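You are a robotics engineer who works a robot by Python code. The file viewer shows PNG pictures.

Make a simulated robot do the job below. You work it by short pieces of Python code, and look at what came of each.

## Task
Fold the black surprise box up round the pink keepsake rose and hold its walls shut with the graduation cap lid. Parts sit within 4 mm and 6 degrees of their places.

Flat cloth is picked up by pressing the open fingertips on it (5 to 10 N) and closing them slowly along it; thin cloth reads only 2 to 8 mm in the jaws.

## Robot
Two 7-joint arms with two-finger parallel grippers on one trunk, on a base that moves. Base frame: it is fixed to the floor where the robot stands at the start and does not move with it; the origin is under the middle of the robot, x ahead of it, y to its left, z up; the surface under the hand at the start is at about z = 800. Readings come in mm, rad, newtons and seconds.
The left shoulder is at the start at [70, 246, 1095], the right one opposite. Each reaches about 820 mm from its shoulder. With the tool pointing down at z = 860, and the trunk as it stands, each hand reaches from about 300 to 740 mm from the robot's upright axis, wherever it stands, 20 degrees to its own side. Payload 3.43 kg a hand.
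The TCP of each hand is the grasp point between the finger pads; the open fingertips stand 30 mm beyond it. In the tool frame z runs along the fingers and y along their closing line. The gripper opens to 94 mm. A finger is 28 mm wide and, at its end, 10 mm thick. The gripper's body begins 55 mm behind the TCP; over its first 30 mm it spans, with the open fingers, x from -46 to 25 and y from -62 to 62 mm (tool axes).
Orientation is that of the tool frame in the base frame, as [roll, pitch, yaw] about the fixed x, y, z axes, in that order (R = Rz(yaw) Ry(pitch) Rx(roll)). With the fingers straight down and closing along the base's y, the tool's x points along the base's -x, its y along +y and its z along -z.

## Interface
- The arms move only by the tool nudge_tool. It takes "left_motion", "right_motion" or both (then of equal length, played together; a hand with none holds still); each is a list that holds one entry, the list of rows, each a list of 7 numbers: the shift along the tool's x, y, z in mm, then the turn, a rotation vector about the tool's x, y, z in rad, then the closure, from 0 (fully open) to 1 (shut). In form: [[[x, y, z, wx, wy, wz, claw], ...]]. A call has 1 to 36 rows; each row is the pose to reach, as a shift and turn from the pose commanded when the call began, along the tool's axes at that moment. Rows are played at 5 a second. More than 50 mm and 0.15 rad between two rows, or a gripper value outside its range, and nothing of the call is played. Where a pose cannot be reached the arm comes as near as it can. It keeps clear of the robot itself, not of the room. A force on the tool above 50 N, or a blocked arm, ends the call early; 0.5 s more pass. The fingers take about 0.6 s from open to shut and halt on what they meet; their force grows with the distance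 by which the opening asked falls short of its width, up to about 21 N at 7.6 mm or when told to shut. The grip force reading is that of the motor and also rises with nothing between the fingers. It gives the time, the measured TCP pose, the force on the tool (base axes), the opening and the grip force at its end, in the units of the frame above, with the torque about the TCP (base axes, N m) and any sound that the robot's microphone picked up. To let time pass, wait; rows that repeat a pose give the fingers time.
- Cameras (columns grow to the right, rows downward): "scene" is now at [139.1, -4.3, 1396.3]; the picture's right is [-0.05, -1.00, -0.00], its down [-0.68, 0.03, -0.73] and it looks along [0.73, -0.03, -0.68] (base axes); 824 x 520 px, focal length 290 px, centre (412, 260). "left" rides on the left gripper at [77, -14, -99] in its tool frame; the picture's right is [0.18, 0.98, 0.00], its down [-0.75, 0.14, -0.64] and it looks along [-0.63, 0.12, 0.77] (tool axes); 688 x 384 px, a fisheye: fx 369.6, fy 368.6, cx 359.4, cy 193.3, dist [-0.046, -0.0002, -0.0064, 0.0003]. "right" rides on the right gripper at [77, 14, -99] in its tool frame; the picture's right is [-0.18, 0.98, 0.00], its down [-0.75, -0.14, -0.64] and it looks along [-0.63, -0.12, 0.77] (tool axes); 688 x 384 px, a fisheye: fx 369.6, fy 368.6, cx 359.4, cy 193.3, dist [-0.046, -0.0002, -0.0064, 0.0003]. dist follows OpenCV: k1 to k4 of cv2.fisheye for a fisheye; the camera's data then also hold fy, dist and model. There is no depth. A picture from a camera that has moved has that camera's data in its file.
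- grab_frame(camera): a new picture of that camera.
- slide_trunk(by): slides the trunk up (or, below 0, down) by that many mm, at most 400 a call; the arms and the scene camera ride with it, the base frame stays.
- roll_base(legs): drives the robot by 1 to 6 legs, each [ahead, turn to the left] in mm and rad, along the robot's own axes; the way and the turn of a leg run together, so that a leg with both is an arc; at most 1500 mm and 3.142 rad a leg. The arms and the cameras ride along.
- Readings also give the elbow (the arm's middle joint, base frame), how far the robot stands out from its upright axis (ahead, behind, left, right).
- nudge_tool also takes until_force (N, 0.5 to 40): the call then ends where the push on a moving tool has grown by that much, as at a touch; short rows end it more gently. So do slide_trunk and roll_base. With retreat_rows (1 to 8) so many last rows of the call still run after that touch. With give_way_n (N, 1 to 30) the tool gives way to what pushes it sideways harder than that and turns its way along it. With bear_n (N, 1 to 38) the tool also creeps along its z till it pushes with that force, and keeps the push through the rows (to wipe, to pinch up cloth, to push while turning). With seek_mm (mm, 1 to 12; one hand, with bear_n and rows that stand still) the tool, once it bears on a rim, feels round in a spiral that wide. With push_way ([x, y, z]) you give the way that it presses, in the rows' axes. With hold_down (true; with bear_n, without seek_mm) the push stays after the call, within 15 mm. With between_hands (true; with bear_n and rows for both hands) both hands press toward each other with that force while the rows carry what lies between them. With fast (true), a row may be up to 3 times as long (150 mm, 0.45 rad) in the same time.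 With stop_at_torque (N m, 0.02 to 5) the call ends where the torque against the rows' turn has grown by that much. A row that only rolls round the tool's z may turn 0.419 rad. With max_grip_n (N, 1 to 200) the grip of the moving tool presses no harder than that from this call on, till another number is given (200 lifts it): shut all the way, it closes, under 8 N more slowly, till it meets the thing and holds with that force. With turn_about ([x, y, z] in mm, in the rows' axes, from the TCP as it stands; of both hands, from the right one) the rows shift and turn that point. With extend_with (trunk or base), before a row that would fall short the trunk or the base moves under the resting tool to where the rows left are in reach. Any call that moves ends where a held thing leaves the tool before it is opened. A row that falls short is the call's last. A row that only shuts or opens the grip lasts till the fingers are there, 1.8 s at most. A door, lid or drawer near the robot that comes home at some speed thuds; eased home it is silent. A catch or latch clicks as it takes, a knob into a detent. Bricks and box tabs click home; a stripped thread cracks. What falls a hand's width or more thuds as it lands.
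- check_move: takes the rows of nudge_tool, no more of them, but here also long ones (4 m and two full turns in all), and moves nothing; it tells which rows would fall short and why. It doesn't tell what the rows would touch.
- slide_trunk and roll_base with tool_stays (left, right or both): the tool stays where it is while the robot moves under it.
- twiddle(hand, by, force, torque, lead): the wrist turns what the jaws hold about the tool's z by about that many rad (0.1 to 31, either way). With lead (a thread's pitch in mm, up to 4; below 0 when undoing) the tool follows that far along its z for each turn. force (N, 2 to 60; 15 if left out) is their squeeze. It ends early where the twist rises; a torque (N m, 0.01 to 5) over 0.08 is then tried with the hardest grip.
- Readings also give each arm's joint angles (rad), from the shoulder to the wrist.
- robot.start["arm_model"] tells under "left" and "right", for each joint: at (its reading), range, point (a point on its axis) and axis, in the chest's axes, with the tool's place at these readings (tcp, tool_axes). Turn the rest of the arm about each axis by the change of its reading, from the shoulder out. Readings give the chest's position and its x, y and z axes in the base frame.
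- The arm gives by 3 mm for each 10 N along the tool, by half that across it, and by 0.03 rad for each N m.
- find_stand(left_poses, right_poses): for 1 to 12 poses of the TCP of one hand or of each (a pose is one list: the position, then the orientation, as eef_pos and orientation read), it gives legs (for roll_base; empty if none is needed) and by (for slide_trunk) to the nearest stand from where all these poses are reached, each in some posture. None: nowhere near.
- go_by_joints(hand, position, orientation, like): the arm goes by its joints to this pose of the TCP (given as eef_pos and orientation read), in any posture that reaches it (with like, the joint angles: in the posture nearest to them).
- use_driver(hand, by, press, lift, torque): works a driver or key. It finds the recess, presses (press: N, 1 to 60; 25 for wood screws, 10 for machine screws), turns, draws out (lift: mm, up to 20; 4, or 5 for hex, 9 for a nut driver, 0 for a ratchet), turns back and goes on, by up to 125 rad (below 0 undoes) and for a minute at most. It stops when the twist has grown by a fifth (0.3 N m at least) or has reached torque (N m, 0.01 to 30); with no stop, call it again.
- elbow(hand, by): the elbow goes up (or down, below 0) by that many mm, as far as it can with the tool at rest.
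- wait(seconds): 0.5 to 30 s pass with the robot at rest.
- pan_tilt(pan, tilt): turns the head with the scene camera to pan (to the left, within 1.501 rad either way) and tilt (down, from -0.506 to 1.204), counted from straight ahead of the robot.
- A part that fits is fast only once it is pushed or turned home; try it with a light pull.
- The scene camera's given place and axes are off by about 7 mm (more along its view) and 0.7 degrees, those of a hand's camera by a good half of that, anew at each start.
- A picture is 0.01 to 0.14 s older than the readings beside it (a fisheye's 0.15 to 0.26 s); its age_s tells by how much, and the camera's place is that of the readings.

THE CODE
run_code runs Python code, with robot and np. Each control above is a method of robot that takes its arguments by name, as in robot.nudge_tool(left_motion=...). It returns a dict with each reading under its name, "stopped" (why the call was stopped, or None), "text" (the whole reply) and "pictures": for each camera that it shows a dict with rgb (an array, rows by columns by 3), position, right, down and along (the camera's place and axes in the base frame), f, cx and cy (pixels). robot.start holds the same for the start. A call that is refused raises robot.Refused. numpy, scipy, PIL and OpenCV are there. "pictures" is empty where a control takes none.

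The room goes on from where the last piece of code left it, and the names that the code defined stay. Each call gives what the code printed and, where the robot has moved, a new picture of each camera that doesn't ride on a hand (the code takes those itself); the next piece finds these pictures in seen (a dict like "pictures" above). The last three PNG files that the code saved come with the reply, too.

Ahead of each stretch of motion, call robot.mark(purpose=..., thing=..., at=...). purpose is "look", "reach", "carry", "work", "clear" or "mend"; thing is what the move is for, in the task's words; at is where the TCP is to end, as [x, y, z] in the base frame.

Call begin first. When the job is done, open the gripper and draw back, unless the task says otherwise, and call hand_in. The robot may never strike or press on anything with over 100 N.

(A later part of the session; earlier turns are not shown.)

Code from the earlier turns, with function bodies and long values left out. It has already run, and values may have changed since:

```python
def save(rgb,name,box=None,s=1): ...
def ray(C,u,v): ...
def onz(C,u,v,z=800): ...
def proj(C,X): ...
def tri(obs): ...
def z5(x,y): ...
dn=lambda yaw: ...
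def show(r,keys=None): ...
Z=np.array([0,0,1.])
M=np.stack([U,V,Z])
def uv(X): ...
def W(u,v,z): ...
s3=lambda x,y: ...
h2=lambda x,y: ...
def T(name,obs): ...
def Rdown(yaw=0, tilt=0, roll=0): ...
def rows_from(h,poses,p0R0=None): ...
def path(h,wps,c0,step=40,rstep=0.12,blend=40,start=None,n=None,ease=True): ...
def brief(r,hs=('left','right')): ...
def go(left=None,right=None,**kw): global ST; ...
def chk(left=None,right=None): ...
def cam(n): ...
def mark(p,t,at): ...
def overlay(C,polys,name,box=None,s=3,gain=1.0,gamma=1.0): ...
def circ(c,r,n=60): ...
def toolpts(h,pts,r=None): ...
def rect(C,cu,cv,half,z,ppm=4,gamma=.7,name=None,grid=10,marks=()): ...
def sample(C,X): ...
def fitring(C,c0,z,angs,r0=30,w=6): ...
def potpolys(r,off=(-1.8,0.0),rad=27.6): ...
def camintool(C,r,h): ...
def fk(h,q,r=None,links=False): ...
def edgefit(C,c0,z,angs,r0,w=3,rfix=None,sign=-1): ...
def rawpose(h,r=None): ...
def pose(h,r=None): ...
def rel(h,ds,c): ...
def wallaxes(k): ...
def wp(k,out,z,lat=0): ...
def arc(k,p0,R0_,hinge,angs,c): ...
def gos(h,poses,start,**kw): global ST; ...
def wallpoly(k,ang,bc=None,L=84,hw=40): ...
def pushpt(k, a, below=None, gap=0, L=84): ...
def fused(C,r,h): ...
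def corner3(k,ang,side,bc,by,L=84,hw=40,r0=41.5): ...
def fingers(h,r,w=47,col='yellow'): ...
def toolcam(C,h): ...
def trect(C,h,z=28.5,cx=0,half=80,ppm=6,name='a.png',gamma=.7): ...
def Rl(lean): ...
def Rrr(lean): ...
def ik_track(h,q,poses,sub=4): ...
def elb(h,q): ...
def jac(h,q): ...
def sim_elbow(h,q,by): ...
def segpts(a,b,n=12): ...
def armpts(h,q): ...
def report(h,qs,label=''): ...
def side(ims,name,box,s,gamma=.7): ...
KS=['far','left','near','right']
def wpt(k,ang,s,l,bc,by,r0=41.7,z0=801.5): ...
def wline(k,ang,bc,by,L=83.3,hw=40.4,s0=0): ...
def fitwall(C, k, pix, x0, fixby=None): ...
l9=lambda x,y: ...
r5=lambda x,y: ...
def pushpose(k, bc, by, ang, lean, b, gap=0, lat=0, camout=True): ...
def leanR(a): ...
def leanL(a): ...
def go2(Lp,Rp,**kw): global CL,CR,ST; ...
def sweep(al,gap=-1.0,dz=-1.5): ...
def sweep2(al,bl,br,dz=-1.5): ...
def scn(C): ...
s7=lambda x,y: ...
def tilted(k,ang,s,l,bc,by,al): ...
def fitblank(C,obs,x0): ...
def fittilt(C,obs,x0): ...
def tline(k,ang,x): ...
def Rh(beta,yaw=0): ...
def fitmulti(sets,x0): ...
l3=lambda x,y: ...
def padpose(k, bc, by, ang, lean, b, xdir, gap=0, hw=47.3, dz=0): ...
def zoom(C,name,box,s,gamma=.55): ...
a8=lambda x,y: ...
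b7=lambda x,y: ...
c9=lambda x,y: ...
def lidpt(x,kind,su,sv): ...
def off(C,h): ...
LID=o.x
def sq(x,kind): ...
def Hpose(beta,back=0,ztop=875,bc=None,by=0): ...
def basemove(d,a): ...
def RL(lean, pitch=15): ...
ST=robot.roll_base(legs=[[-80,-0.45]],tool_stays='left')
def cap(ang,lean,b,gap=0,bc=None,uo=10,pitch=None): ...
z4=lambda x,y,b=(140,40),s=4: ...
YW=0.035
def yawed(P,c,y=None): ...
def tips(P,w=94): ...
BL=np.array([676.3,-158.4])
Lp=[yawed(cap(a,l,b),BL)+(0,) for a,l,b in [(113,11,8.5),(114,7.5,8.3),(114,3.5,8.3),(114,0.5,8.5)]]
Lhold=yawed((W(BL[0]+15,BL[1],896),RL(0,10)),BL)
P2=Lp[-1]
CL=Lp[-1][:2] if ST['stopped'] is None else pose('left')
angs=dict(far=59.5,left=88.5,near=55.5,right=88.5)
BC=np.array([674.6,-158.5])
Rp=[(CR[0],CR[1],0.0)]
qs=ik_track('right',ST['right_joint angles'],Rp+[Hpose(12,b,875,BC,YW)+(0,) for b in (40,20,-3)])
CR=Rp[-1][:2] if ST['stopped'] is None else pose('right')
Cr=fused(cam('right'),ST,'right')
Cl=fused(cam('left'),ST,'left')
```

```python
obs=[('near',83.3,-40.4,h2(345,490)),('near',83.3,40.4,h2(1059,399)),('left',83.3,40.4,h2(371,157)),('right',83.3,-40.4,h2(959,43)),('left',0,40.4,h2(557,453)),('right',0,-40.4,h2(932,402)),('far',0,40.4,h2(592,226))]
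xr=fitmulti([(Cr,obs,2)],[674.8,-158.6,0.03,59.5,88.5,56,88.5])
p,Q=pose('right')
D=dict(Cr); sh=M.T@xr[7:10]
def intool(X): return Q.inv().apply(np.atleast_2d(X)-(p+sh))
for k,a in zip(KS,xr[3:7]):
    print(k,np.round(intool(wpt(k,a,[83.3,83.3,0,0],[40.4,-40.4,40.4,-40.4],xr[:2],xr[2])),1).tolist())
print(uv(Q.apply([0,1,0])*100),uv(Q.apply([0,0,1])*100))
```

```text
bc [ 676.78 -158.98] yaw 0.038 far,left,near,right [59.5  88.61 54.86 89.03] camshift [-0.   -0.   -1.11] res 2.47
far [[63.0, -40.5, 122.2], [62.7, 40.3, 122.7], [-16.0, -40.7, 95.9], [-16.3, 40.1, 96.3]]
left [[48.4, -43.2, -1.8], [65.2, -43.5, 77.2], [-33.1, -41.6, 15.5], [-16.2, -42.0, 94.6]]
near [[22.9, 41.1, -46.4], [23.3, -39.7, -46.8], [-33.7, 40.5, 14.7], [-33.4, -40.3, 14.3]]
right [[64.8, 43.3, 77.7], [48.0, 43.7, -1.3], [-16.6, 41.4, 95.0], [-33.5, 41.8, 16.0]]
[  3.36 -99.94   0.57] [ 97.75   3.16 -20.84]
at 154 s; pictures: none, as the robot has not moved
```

```python
BC=np.array([675.7,-158.7])
Rp=[Hpose(12,bk,zt,BC,YW)+(0,) for bk,zt in [(50,874),(45,874.5),(39,877),(32,879),(25,878.5),(18,877.5),(11,876.5),(5,875.5),(0.5,875),(-2,875)]]
mark('work','surprise box near wall',Rp[-1][0])
gos('right',Rp,CR,until_force=4); CR=Rp[-1][:2] if ST['stopped'] is None else pose('right')
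brief(ST,['left'])
Cr=fused(cam('right'),ST,'right'); Cl=fused(cam('left'),ST,'left')
angs['near']=91.5
overlay(Cr,[(wline(k,angs[k],BC,YW),'red') for k in KS],'a.png',None,2,gamma=.7)
overlay(Cl,[(wline(k,angs[k],BL,YW),'red') for k in KS],'b.png',None,2,gamma=.7)
```

```text
t 156.7 stopped None
  right uv [ 684.63 -157.91  839.08] ori [3.116, -1.362, -0.177] F [-1.29 -0.62 -0.3 ] M [0.0, -0.04, 0.01] w 94.0 g 0.0 elbow [ 489.08 -415.19 1098.8 ] q [1.669, -0.222, 0.864, 1.635, -2.342, -1.761, -0.305]
  right joints allow a turn about the tool's z of: [3.84, -0.873]
t 156.7 stopped None
  left uv [ 689.94 -158.55  895.66] ori [-3.141, -0.172, 2.944] F [0.13 0.34 1.2 ] M [0.01, 0.03, -0.04] w 89.2 g 0.5 elbow [ 506.44   17.1  1266.7 ] q [2.314, 0.133, 0.456, 1.562, -0.063, -1.22, 1.026]
  right joints allow a turn about the tool's z of: [3.84, -0.873]
at 157 s; pictures: scene, a.png, b.png
```

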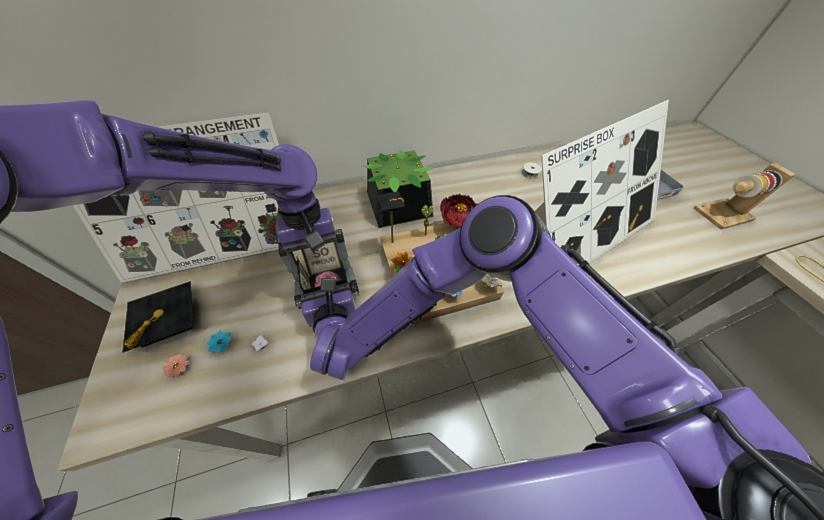

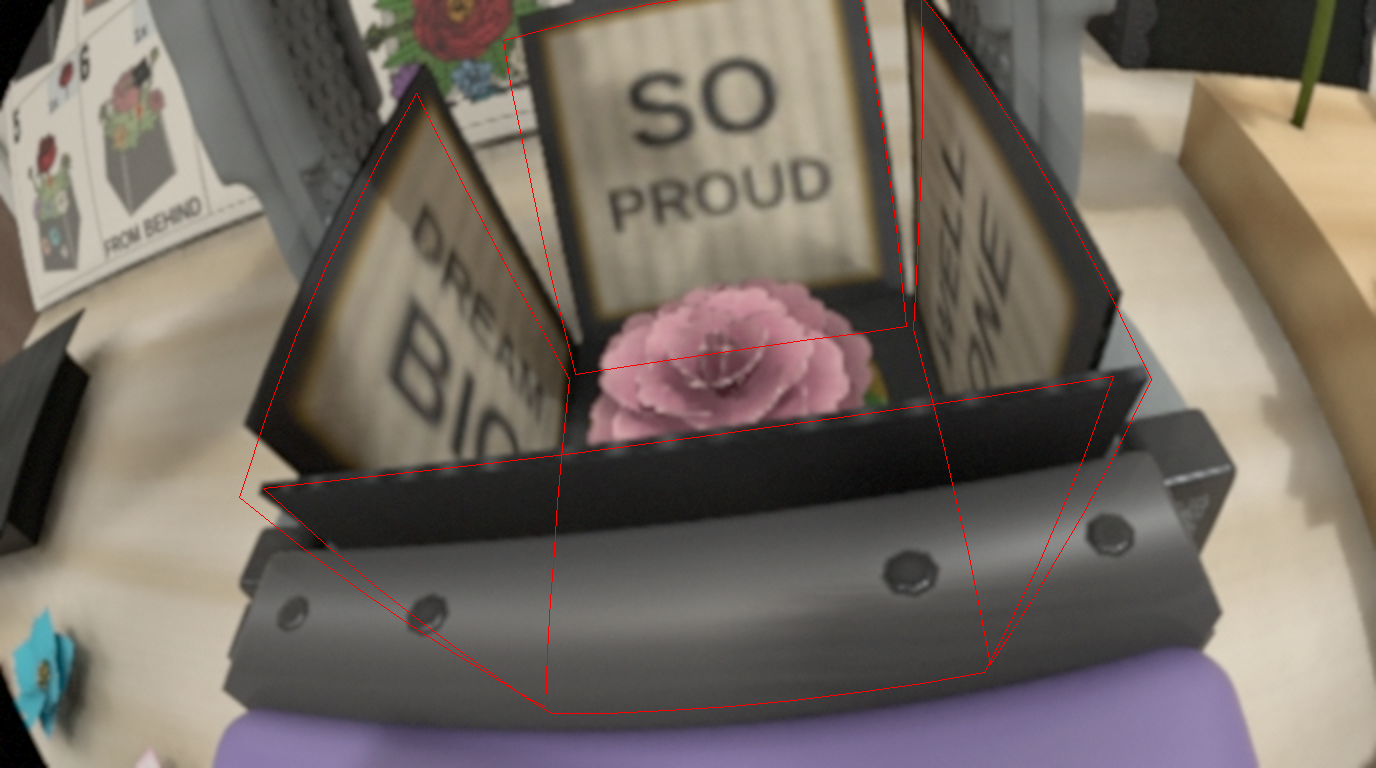

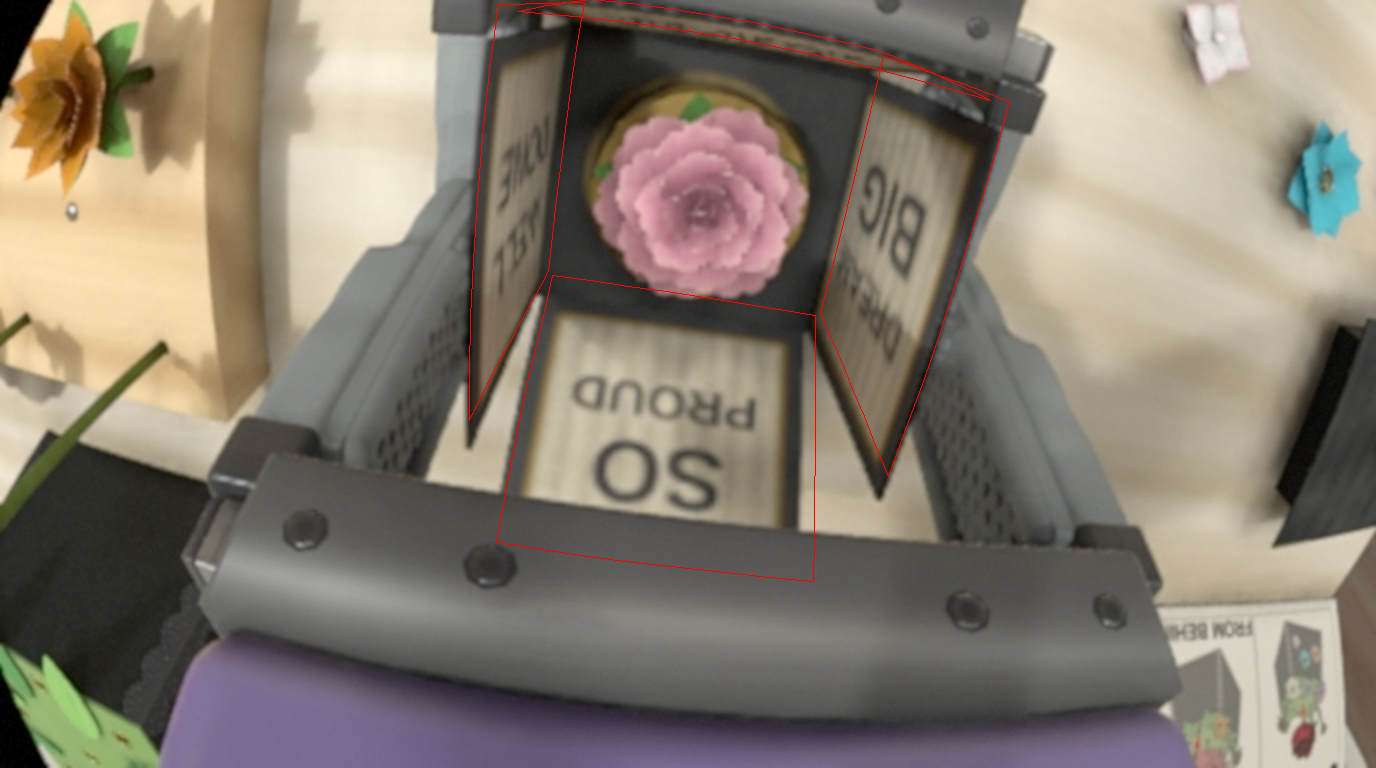

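```python
obl=[('left',83.3,-40.4,h2(880,499)),('left',83.3,40.4,h2(1003,132)),('right',83.3,40.4,h2(469,449)),('right',83.3,-40.4,h2(489,37)),('right',0,40.4,h2(541,294)),('left',0,-40.4,h2(808,333))]
xl=fitmulti([(Cl,obl,1)],[683,-158.6,0.035,59.5,88.5,86,88.5])
obs=[('near',83.3,-40.4,h2(261,486)),('near',83.3,40.4,h2(1146,368)),('left',83.3,40.4,h2(247,425)),('left',83.3,-40.4,h2(421,64)),('right',83.3,-40.4,h2(1120,297)),('far',83.3,40.4,h2(517,20)),('far',0,40.4,h2(579,343)),('far',0,-40.4,h2(906,293))]
xr=fitmulti([(Cr,obs,2)],[683,-158.6,0.03,59.5,88.5,86,88.5])
def intool_r(x):
    p,Q=pose('right'); sh=M.T@x[7:10]
    for k,a in zip(KS,x[3:7]):
        print(k,np.round(Q.inv().apply(wpt(k,a,[83.3,83.3,0,0],[40.4,-40.4,40.4,-40.4],x[:2],x[2])-(p+sh)),1).tolist())
intool_r(xr)
D=dict(Cr); D['position']=np.array(Cr['position'])+M.T@xr[7:10]
overlay(D,[(wline(k,a,xr[:2],xr[2]),'red') for k,a in zip(KS,xr[3:7])],'a.png',None,2,gamma=.6)
```

```text
bc [ 682.3  -160.23] yaw 0.0388 far,left,near,right [59.5  87.23 86.   89.89] camshift [-0.    0.   -1.49] res 1.93
bc [ 683.32 -160.38] yaw 0.0374 far,left,near,right [57.15 87.12 85.43 90.32] camshift [-0.    0.   -2.38] res 1.26
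far [[51.9, -38.3, 76.1], [51.6, 42.5, 76.7], [-25.9, -38.4, 46.5], [-26.2, 42.4, 47.0]]
left [[38.4, -43.0, -51.2], [55.2, -43.5, 27.9], [-43.0, -39.2, -33.9], [-26.2, -39.7, 45.2]]
near [[36.3, 43.3, -58.3], [36.6, -37.5, -58.8], [-43.5, 42.9, -34.6], [-43.2, -37.9, -35.1]]
right [[55.0, 43.6, 28.5], [38.2, 44.1, -50.6], [-26.5, 43.7, 45.8], [-43.3, 44.2, -33.3]]
at 157 s; pictures: a.png
```

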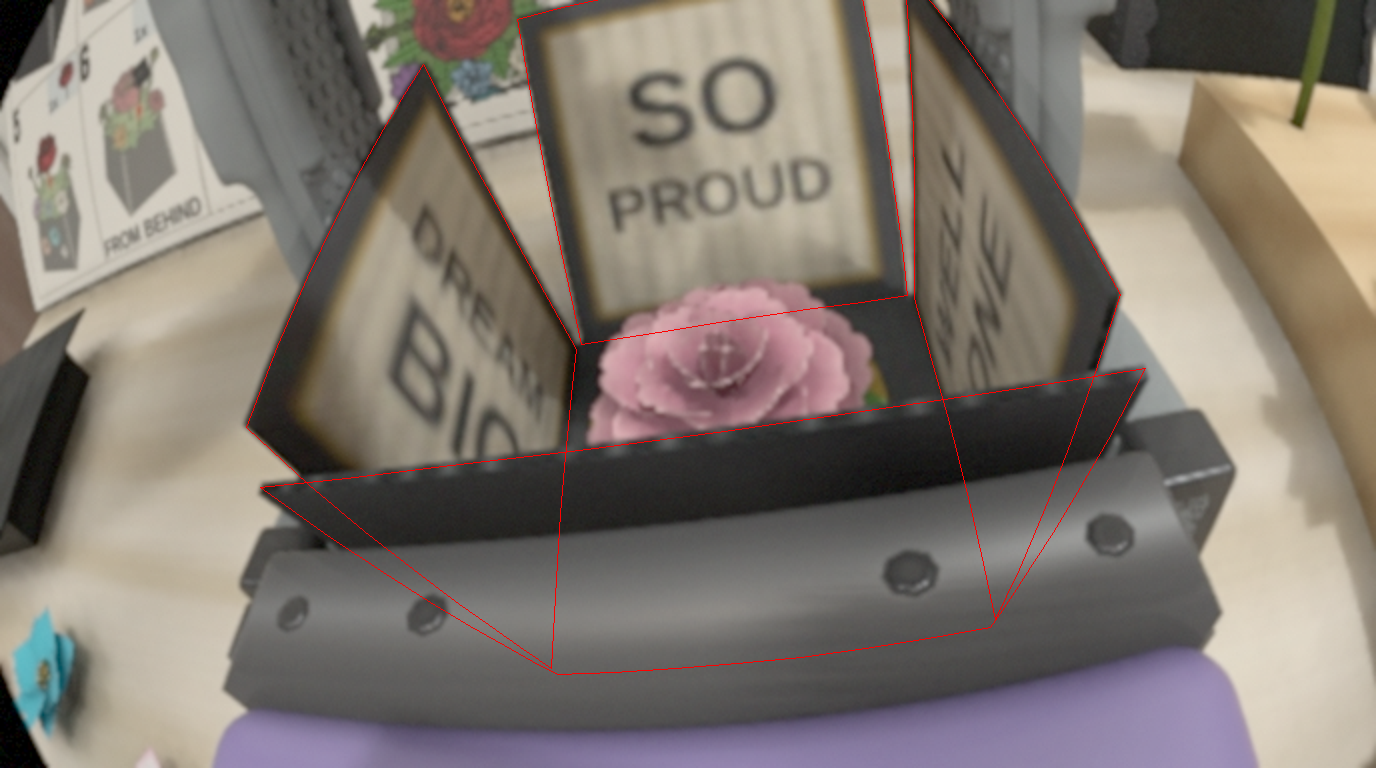

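```python
r=robot.grab_frame(camera='right'); Cr2=r['pictures']['right']; print(r.get('time_s'))
import cv2
def flow(A,B,box):
    a=cv2.cvtColor(np.asarray(A['rgb']).astype(np.uint8),cv2.COLOR_RGB2GRAY)[box[1]:box[3],box[0]:box[2]].astype(np.float32)
    b=cv2.cvtColor(np.asarray(B['rgb']).astype(np.uint8),cv2.COLOR_RGB2GRAY)[box[1]:box[3],box[0]:box[2]].astype(np.float32)
    return np.round(cv2.phaseCorrelate(a,b,cv2.createHanningWindow(a.shape[::-1],cv2.CV_32F))[0],2)
print(flow(Cr,Cr2,(290,10,430,130)),flow(Cr,Cr2,(300,140,430,200)))
S=cam('scene'); zoom(S,'a.png',(260,210,400,350),7,gamma=.7)
```

```text
None
[ 0.   -0.01] [ 0.56 -0.14]
at 157 s; pictures: a.png
```

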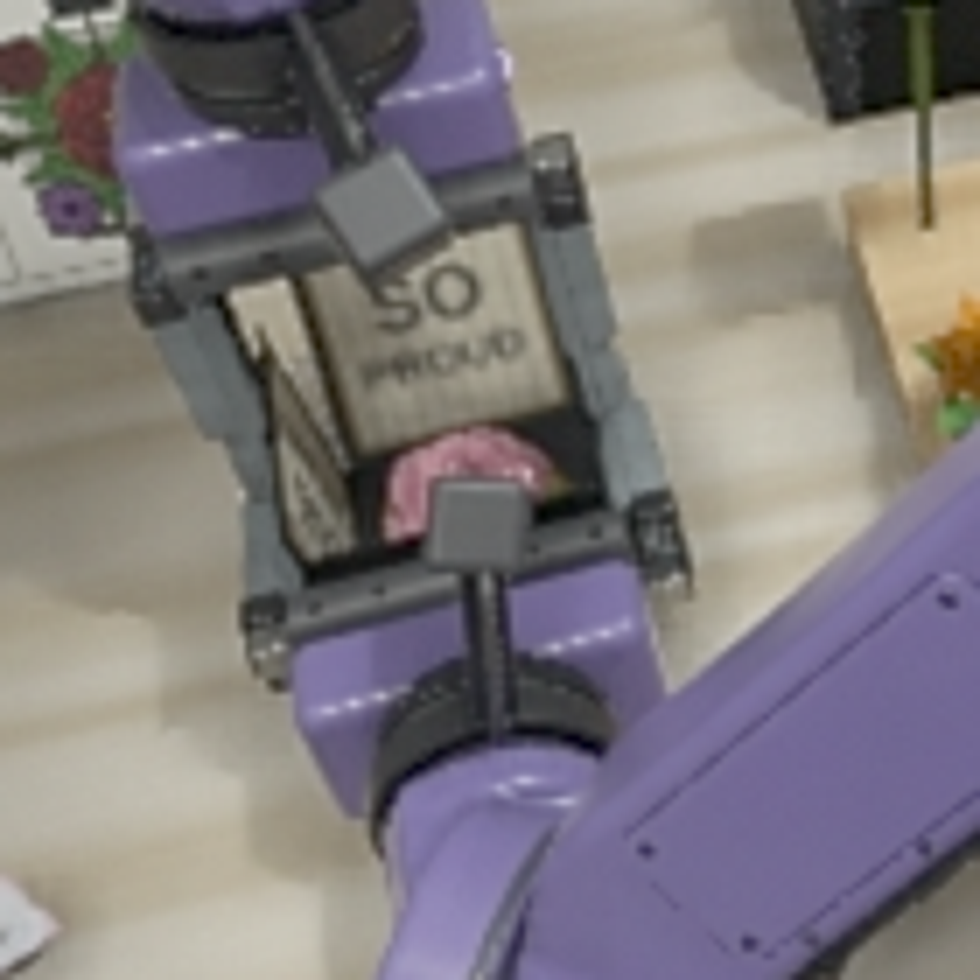

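```python
CL=pose('left'); CR=pose('right')
nU=W(np.cos(YW),np.sin(YW),0); nV=W(-np.sin(YW),np.cos(YW),0)
Lp=[(CL[0]-nV*1.6*min(1,(i+1)/2),CL[1],c) for i,c in enumerate([0.14,0.24,0.26,0.26,0.26,0.26,0.26,0.26])]
Rp=[(CR[0]-nV*2.1*min(1,(i+1)/3)+nU*d,CR[1],0) for i,d in enumerate([0,0,0.5,2.5,5,7.5,9,9])]
mark('work','surprise box near wall',Rp[-1][0])
go2(Lp,Rp,until_force=4)
Cr=fused(cam('right'),ST,'right'); Cl=fused(cam('left'),ST,'left')
zoom(Cr,'a.png',(0,0,688,384),2,gamma=.6); zoom(Cl,'b.png',(0,0,688,384),2,gamma=.6)
```

```text
t 163.8 stopped None
  left uv [ 692.02 -161.08  896.21] ori [-3.141, -0.172, 2.942] F [-0.42 -0.41  0.7 ] M [-0.04, 0.0, -0.02] w 69.4 g 0.3 elbow [ 506.43   16.68 1267.5 ] q [2.313, 0.126, 0.459, 1.552, -0.058, -1.225, 1.031]
  right uv [ 693.51 -159.18  839.72] ori [3.115, -1.362, -0.173] F [ 0.28 -0.76 -0.2 ] M [0.01, -0.02, 0.0] w 94.0 g 0.1 elbow [ 488.27 -416.52 1102.5 ] q [1.679, -0.223, 0.853, 1.616, -2.353, -1.724, -0.318]
  left joints allow a turn about the tool's z of: [5.411, -2.094] | right joints allow a turn about the tool's z of: [3.84, -0.873]
at 164 s; pictures: scene, a.png, b.png
```

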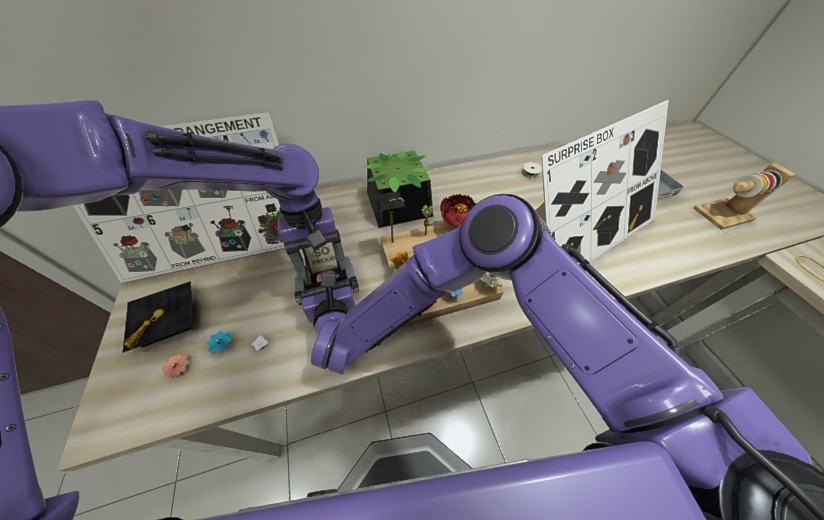

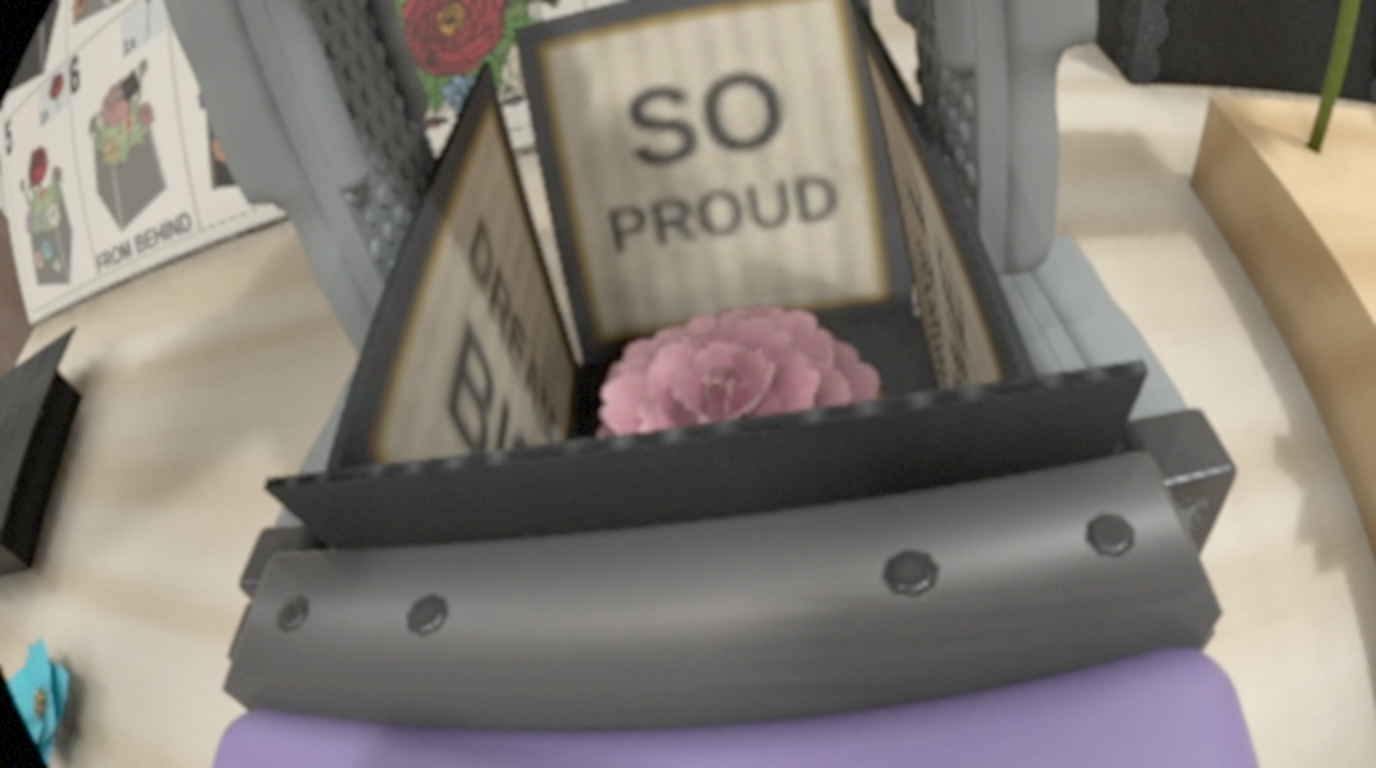

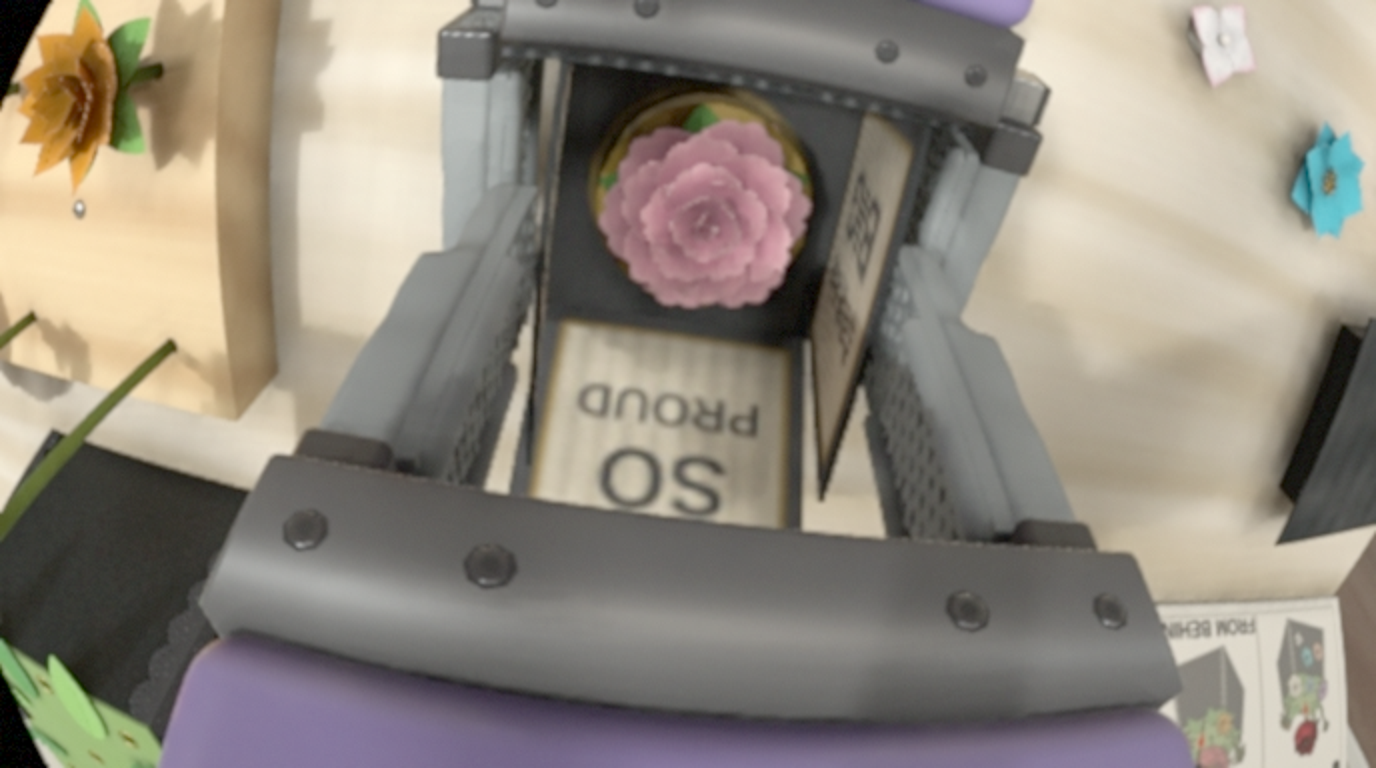

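```python
obl=[('left',83.3,-40.4,h2(822,499)),('right',83.3,40.4,h2(528,465)),('left',0,-40.4,h2(808,340)),('near',83.3,40.4,h2(501,49)),('near',83.3,-40.4,h2(952,118)),('far',0,40.4,h2(802,342))]
xl=fitmulti([(Cl,obl,1)],[683,-158.6,0.035,57.5,96,90,96])
obs=[('near',83.3,-40.4,h2(268,484)),('near',83.3,40.4,h2(1144,364)),('left',83.3,-40.4,h2(487,66)),('far',83.3,40.4,h2(516,32)),('far',0,40.4,h2(584,363)),('left',0,-40.4,h2(578,365))]
xr=fitmulti([(Cr,obs,2)],[683,-158.6,0.03,57.5,96,90,96])
intool_r(xr)
D=dict(Cr); D['position']=np.array(Cr['position'])+M.T@xr[7:10]
overlay(D,[(wline(k,a,xr[:2],xr[2]),'red') for k,a in zip(KS,xr[3:7])],'a.png',None,2,gamma=.6)
D=dict(Cl); D['position']=np.array(Cl['position'])+M.T@xl[7:10]
overlay(D,[(wline(k,a,xl[:2],xl[2]),'red') for k,a in zip(KS,xl[3:7])],'b.png',(200,0,540,280),4,gamma=.5)
```

```text
bc [ 691.16 -162.9 ] yaw 0.0633 far,left,near,right [57.5  95.15 86.8  97.31] camshift [0.   0.   4.77] res 2.86
bc [ 686.86 -162.68] yaw 0.0387 far,left,near,right [56.72 96.44 89.82 96.  ] camshift [ 0.  -0.  -1.8] res 1.83
far [[49.4, -37.4, 71.8], [49.0, 43.4, 72.3], [-28.2, -37.6, 41.5], [-28.6, 43.2, 42.0]]
left [[35.7, -28.6, -55.9], [52.5, -29.0, 23.1], [-45.2, -38.5, -38.9], [-28.5, -38.9, 40.2]]
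near [[35.5, 44.2, -57.1], [36.0, -36.6, -57.6], [-45.9, 43.6, -39.6], [-45.5, -37.2, -40.1]]
right [[52.2, 36.4, 23.5], [35.4, 36.8, -55.5], [-28.9, 44.5, 40.7], [-45.6, 44.9, -38.3]]
at 164 s; pictures: a.png, b.png
```

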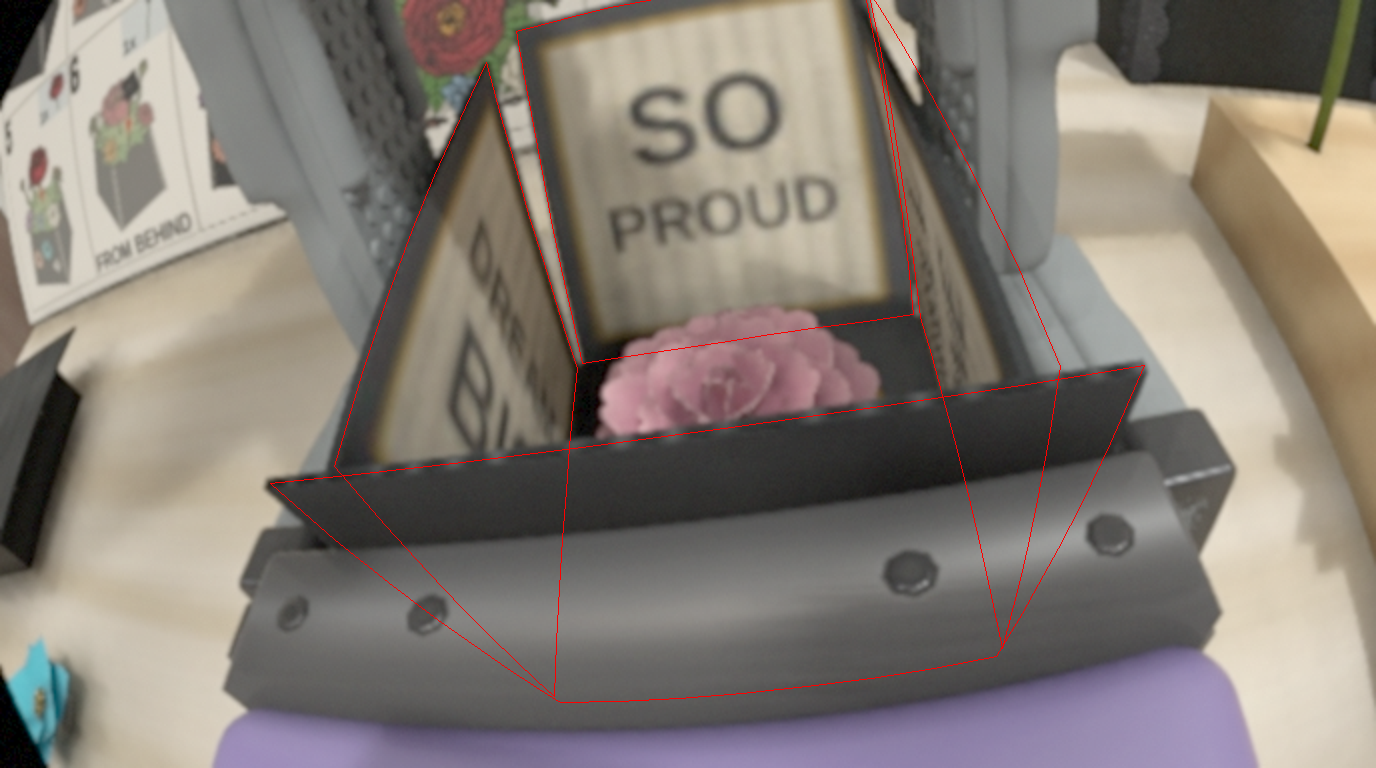

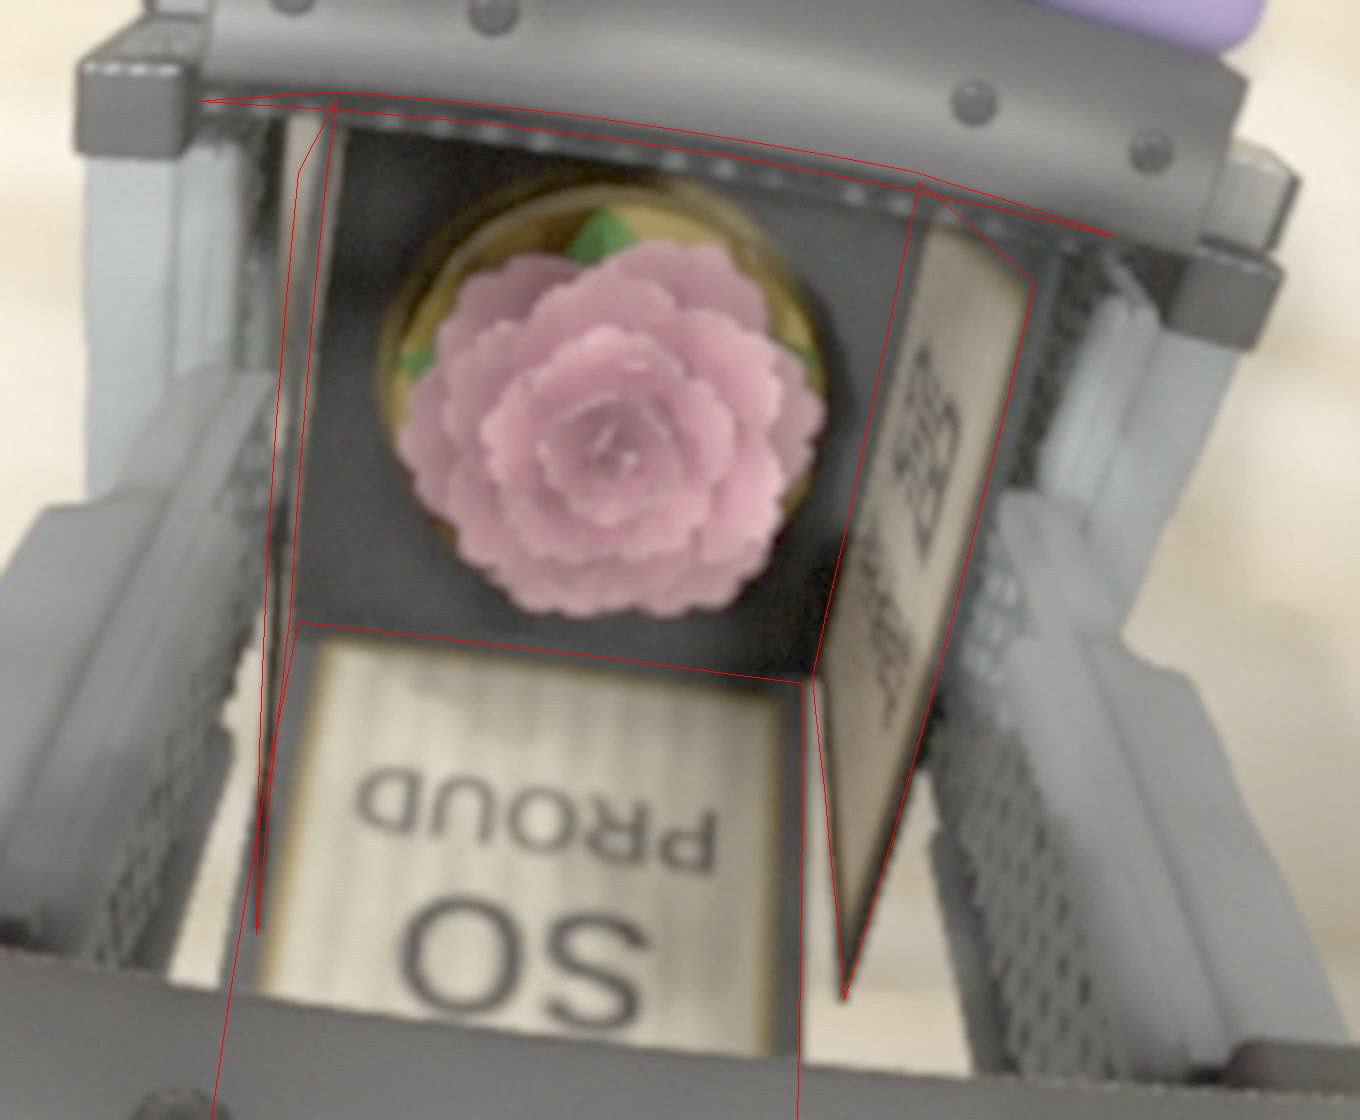

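```python
CL=pose('left'); CR=pose('right')
cr=[0.05,0.12,0.16,0.17,0.17,0.17,0.17,0.17,0.17,0.17,0.17]
cl=[0.26,0.26,0.26,0.26,0.22,0.15,0.08,0.05,0.05,0.05,0.05]
dz=[0,0,0,0,0,0,1,8,20,32,38]
Rp=[(CR[0]-nV*2.8*min(1,(i+1)/2),CR[1],c) for i,c in enumerate(cr)]
Lp=[(CL[0]+Z*d,CL[1],c) for d,c in zip(dz,cl)]
mark('work','surprise box side walls',Rp[-1][0])
go2(Lp,Rp)
Cr=fused(cam('right'),ST,'right'); Cl=fused(cam('left'),ST,'left')
zoom(Cr,'a.png',(0,0,688,384),2,gamma=.6); zoom(Cl,'b.png',(0,0,688,384),2,gamma=.6)
```

```text
t 167.9 stopped None
  left uv [ 692.56 -159.56  934.82] ori [-3.141, -0.172, 2.942] F [0.03 0.31 0.1 ] M [0.02, -0.01, -0.01] w 89.2 g 0.2 elbow [ 491.89   23.41 1284.3 ] q [2.384, 0.14, 0.468, 1.548, 0.0, -1.319, 1.051]
  right uv [ 693.82 -163.78  838.91] ori [3.12, -1.361, -0.178] F [0.   0.41 0.5 ] M [-0.03, -0.01, 0.04] w 78.2 g 0.1 elbow [ 489.66 -417.21 1103.8 ] q [1.682, -0.216, 0.846, 1.625, -2.358, -1.721, -0.309]
  left joints allow a turn about the tool's z of: [5.411, -2.094] | right joints allow a turn about the tool's z of: [3.84, -0.873]
at 168 s; pictures: scene, a.png, b.png
```

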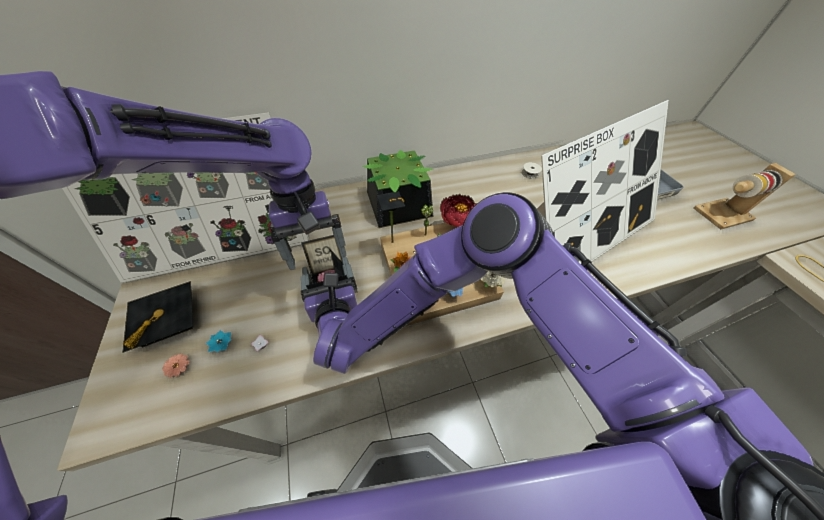

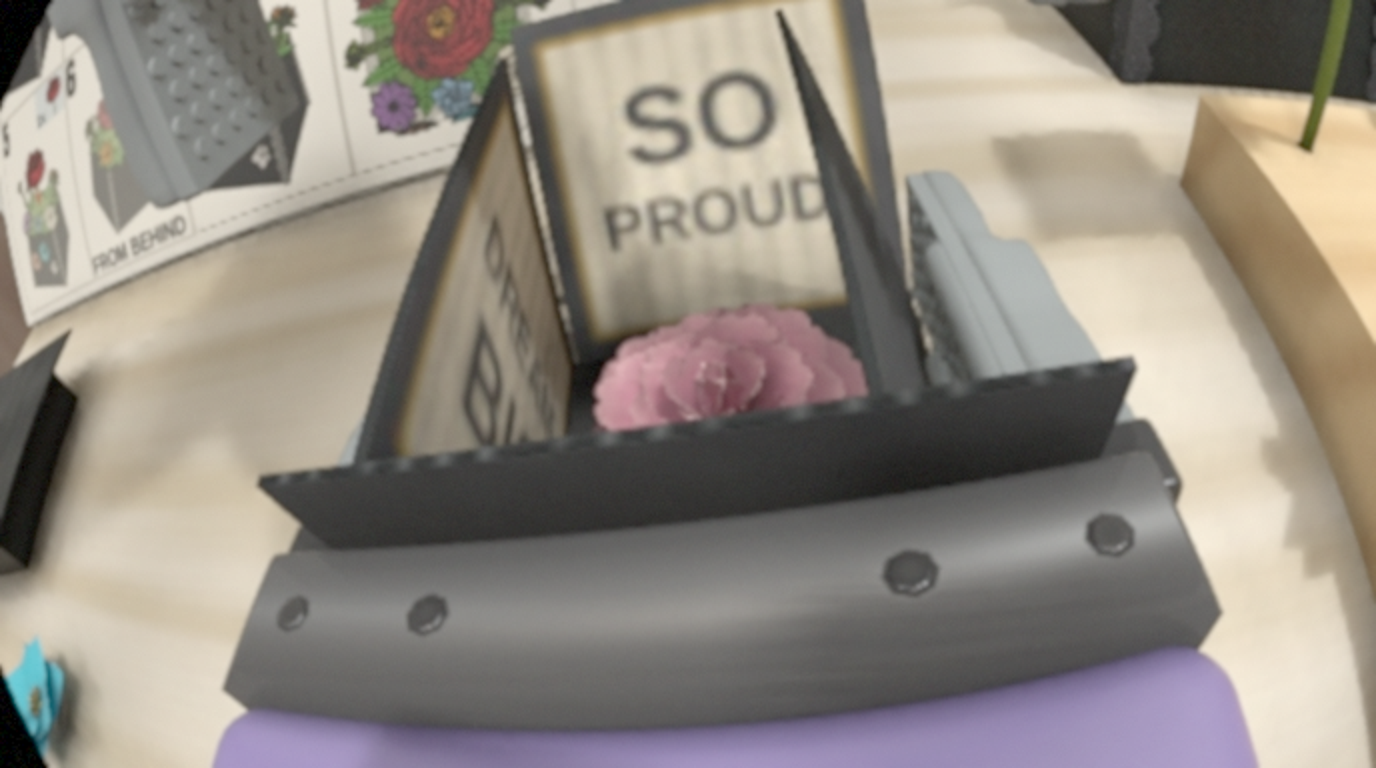

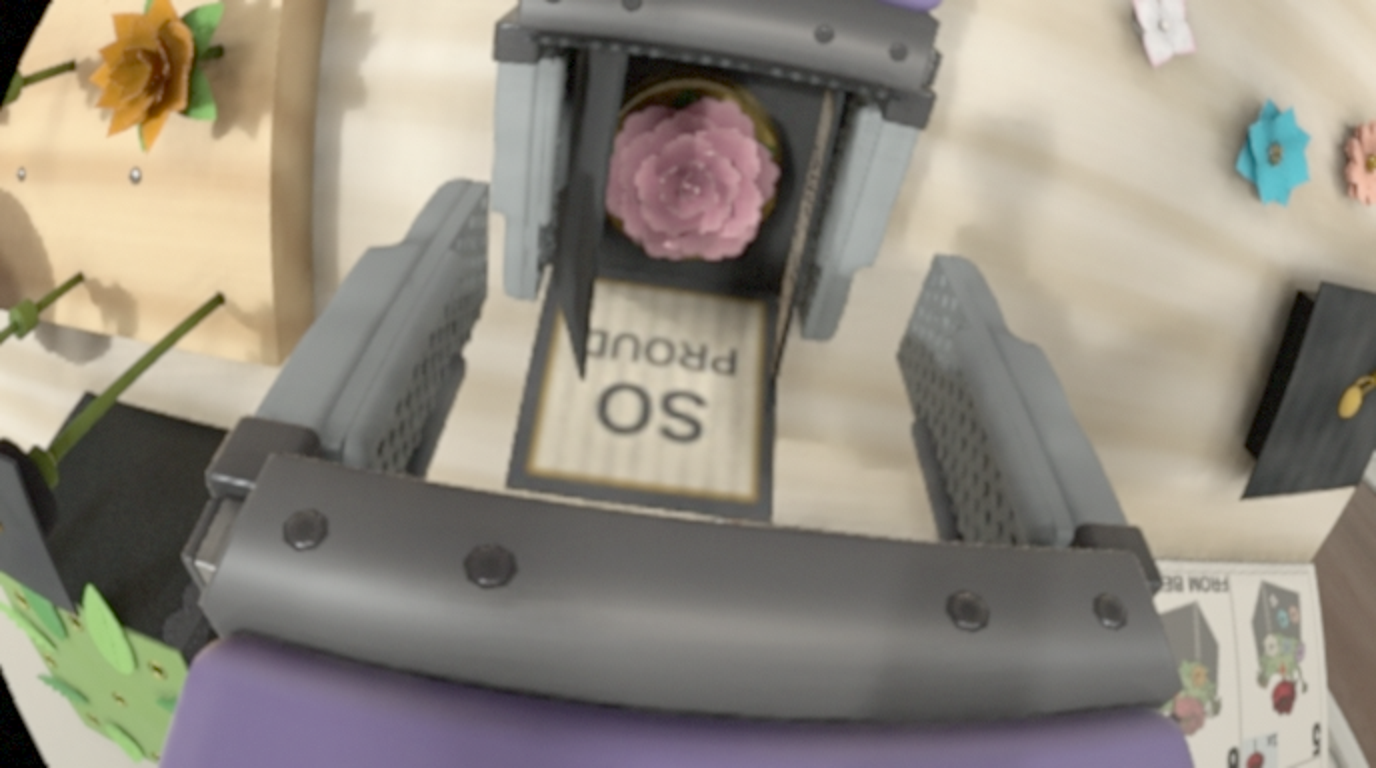

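```python
zoom(Cl,'b.png',(230,0,490,270),4,gamma=.45)
obs=[('near',83.3,-40.4,h2(261,482)),('near',83.3,40.4,h2(1135,359)),('left',83.3,-40.4,h2(505,59)),('far',83.3,40.4,h2(513,31)),('far',0,40.4,h2(578,361)),('right',83.3,40.4,h2(779,10))]
xr=fitmulti([(Cr,obs,2)],[687,-162.6,0.03,57,98,90,106])
intool_r(xr)
obl=[('far',83.3,-40.4,h2(506,486)),('far',83.3,40.4,h2(772,521)),('right',83.3,40.4,h2(583,379)),('left',83.3,-40.4,h2(774,383)),('near',83.3,40.4,h2(541,38)),('near',83.3,-40.4,h2(885,93))]
xl=fitmulti([(Cl,obl,1)],[687,-162.6,0.035,57,98,90,106])
D=dict(Cl); D['position']=np.array(Cl['position'])+M.T@xl[7:10]
overlay(D,[(wline(k,a,xl[:2],xl[2]),'red') for k,a in zip(KS,xl[3:7])],'a.png',(230,0,490,270),4,gamma=.45)
print(LID); 
```

```text
bc [ 688.01 -165.64] yaw 0.0432 far,left,near,right [ 55.8   99.59  89.57 105.7 ] camshift [-0.   -0.   -1.88] res 0.78
far [[50.0, -39.4, 73.5], [49.7, 41.4, 74.3], [-27.2, -39.3, 42.0], [-27.4, 41.5, 42.9]]
left [[36.0, -25.6, -55.2], [52.8, -26.3, 23.8], [-44.3, -39.8, -38.3], [-27.4, -40.6, 40.8]]
near [[36.6, 42.7, -56.7], [36.8, -38.1, -57.5], [-44.8, 42.3, -38.7], [-44.6, -38.5, -39.5]]
right [[50.8, 20.6, 24.7], [34.0, 21.4, -54.4], [-27.7, 42.8, 41.6], [-44.5, 43.6, -37.4]]
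bc [ 688.81 -164.  ] yaw 0.0489 far,left,near,right [ 51.95  98.97  89.56 104.73] camshift [-0.    0.    2.45] res 7.4
[699.12 178.05   0.18  59.53 825.68  44.84 830.21  -0.6    0.54  -0.    -0.76  -0.56  -0.04  -0.03  -0.11  -1.33   1.39   0.13   1.73]
at 168 s; pictures: b.png, a.png
```

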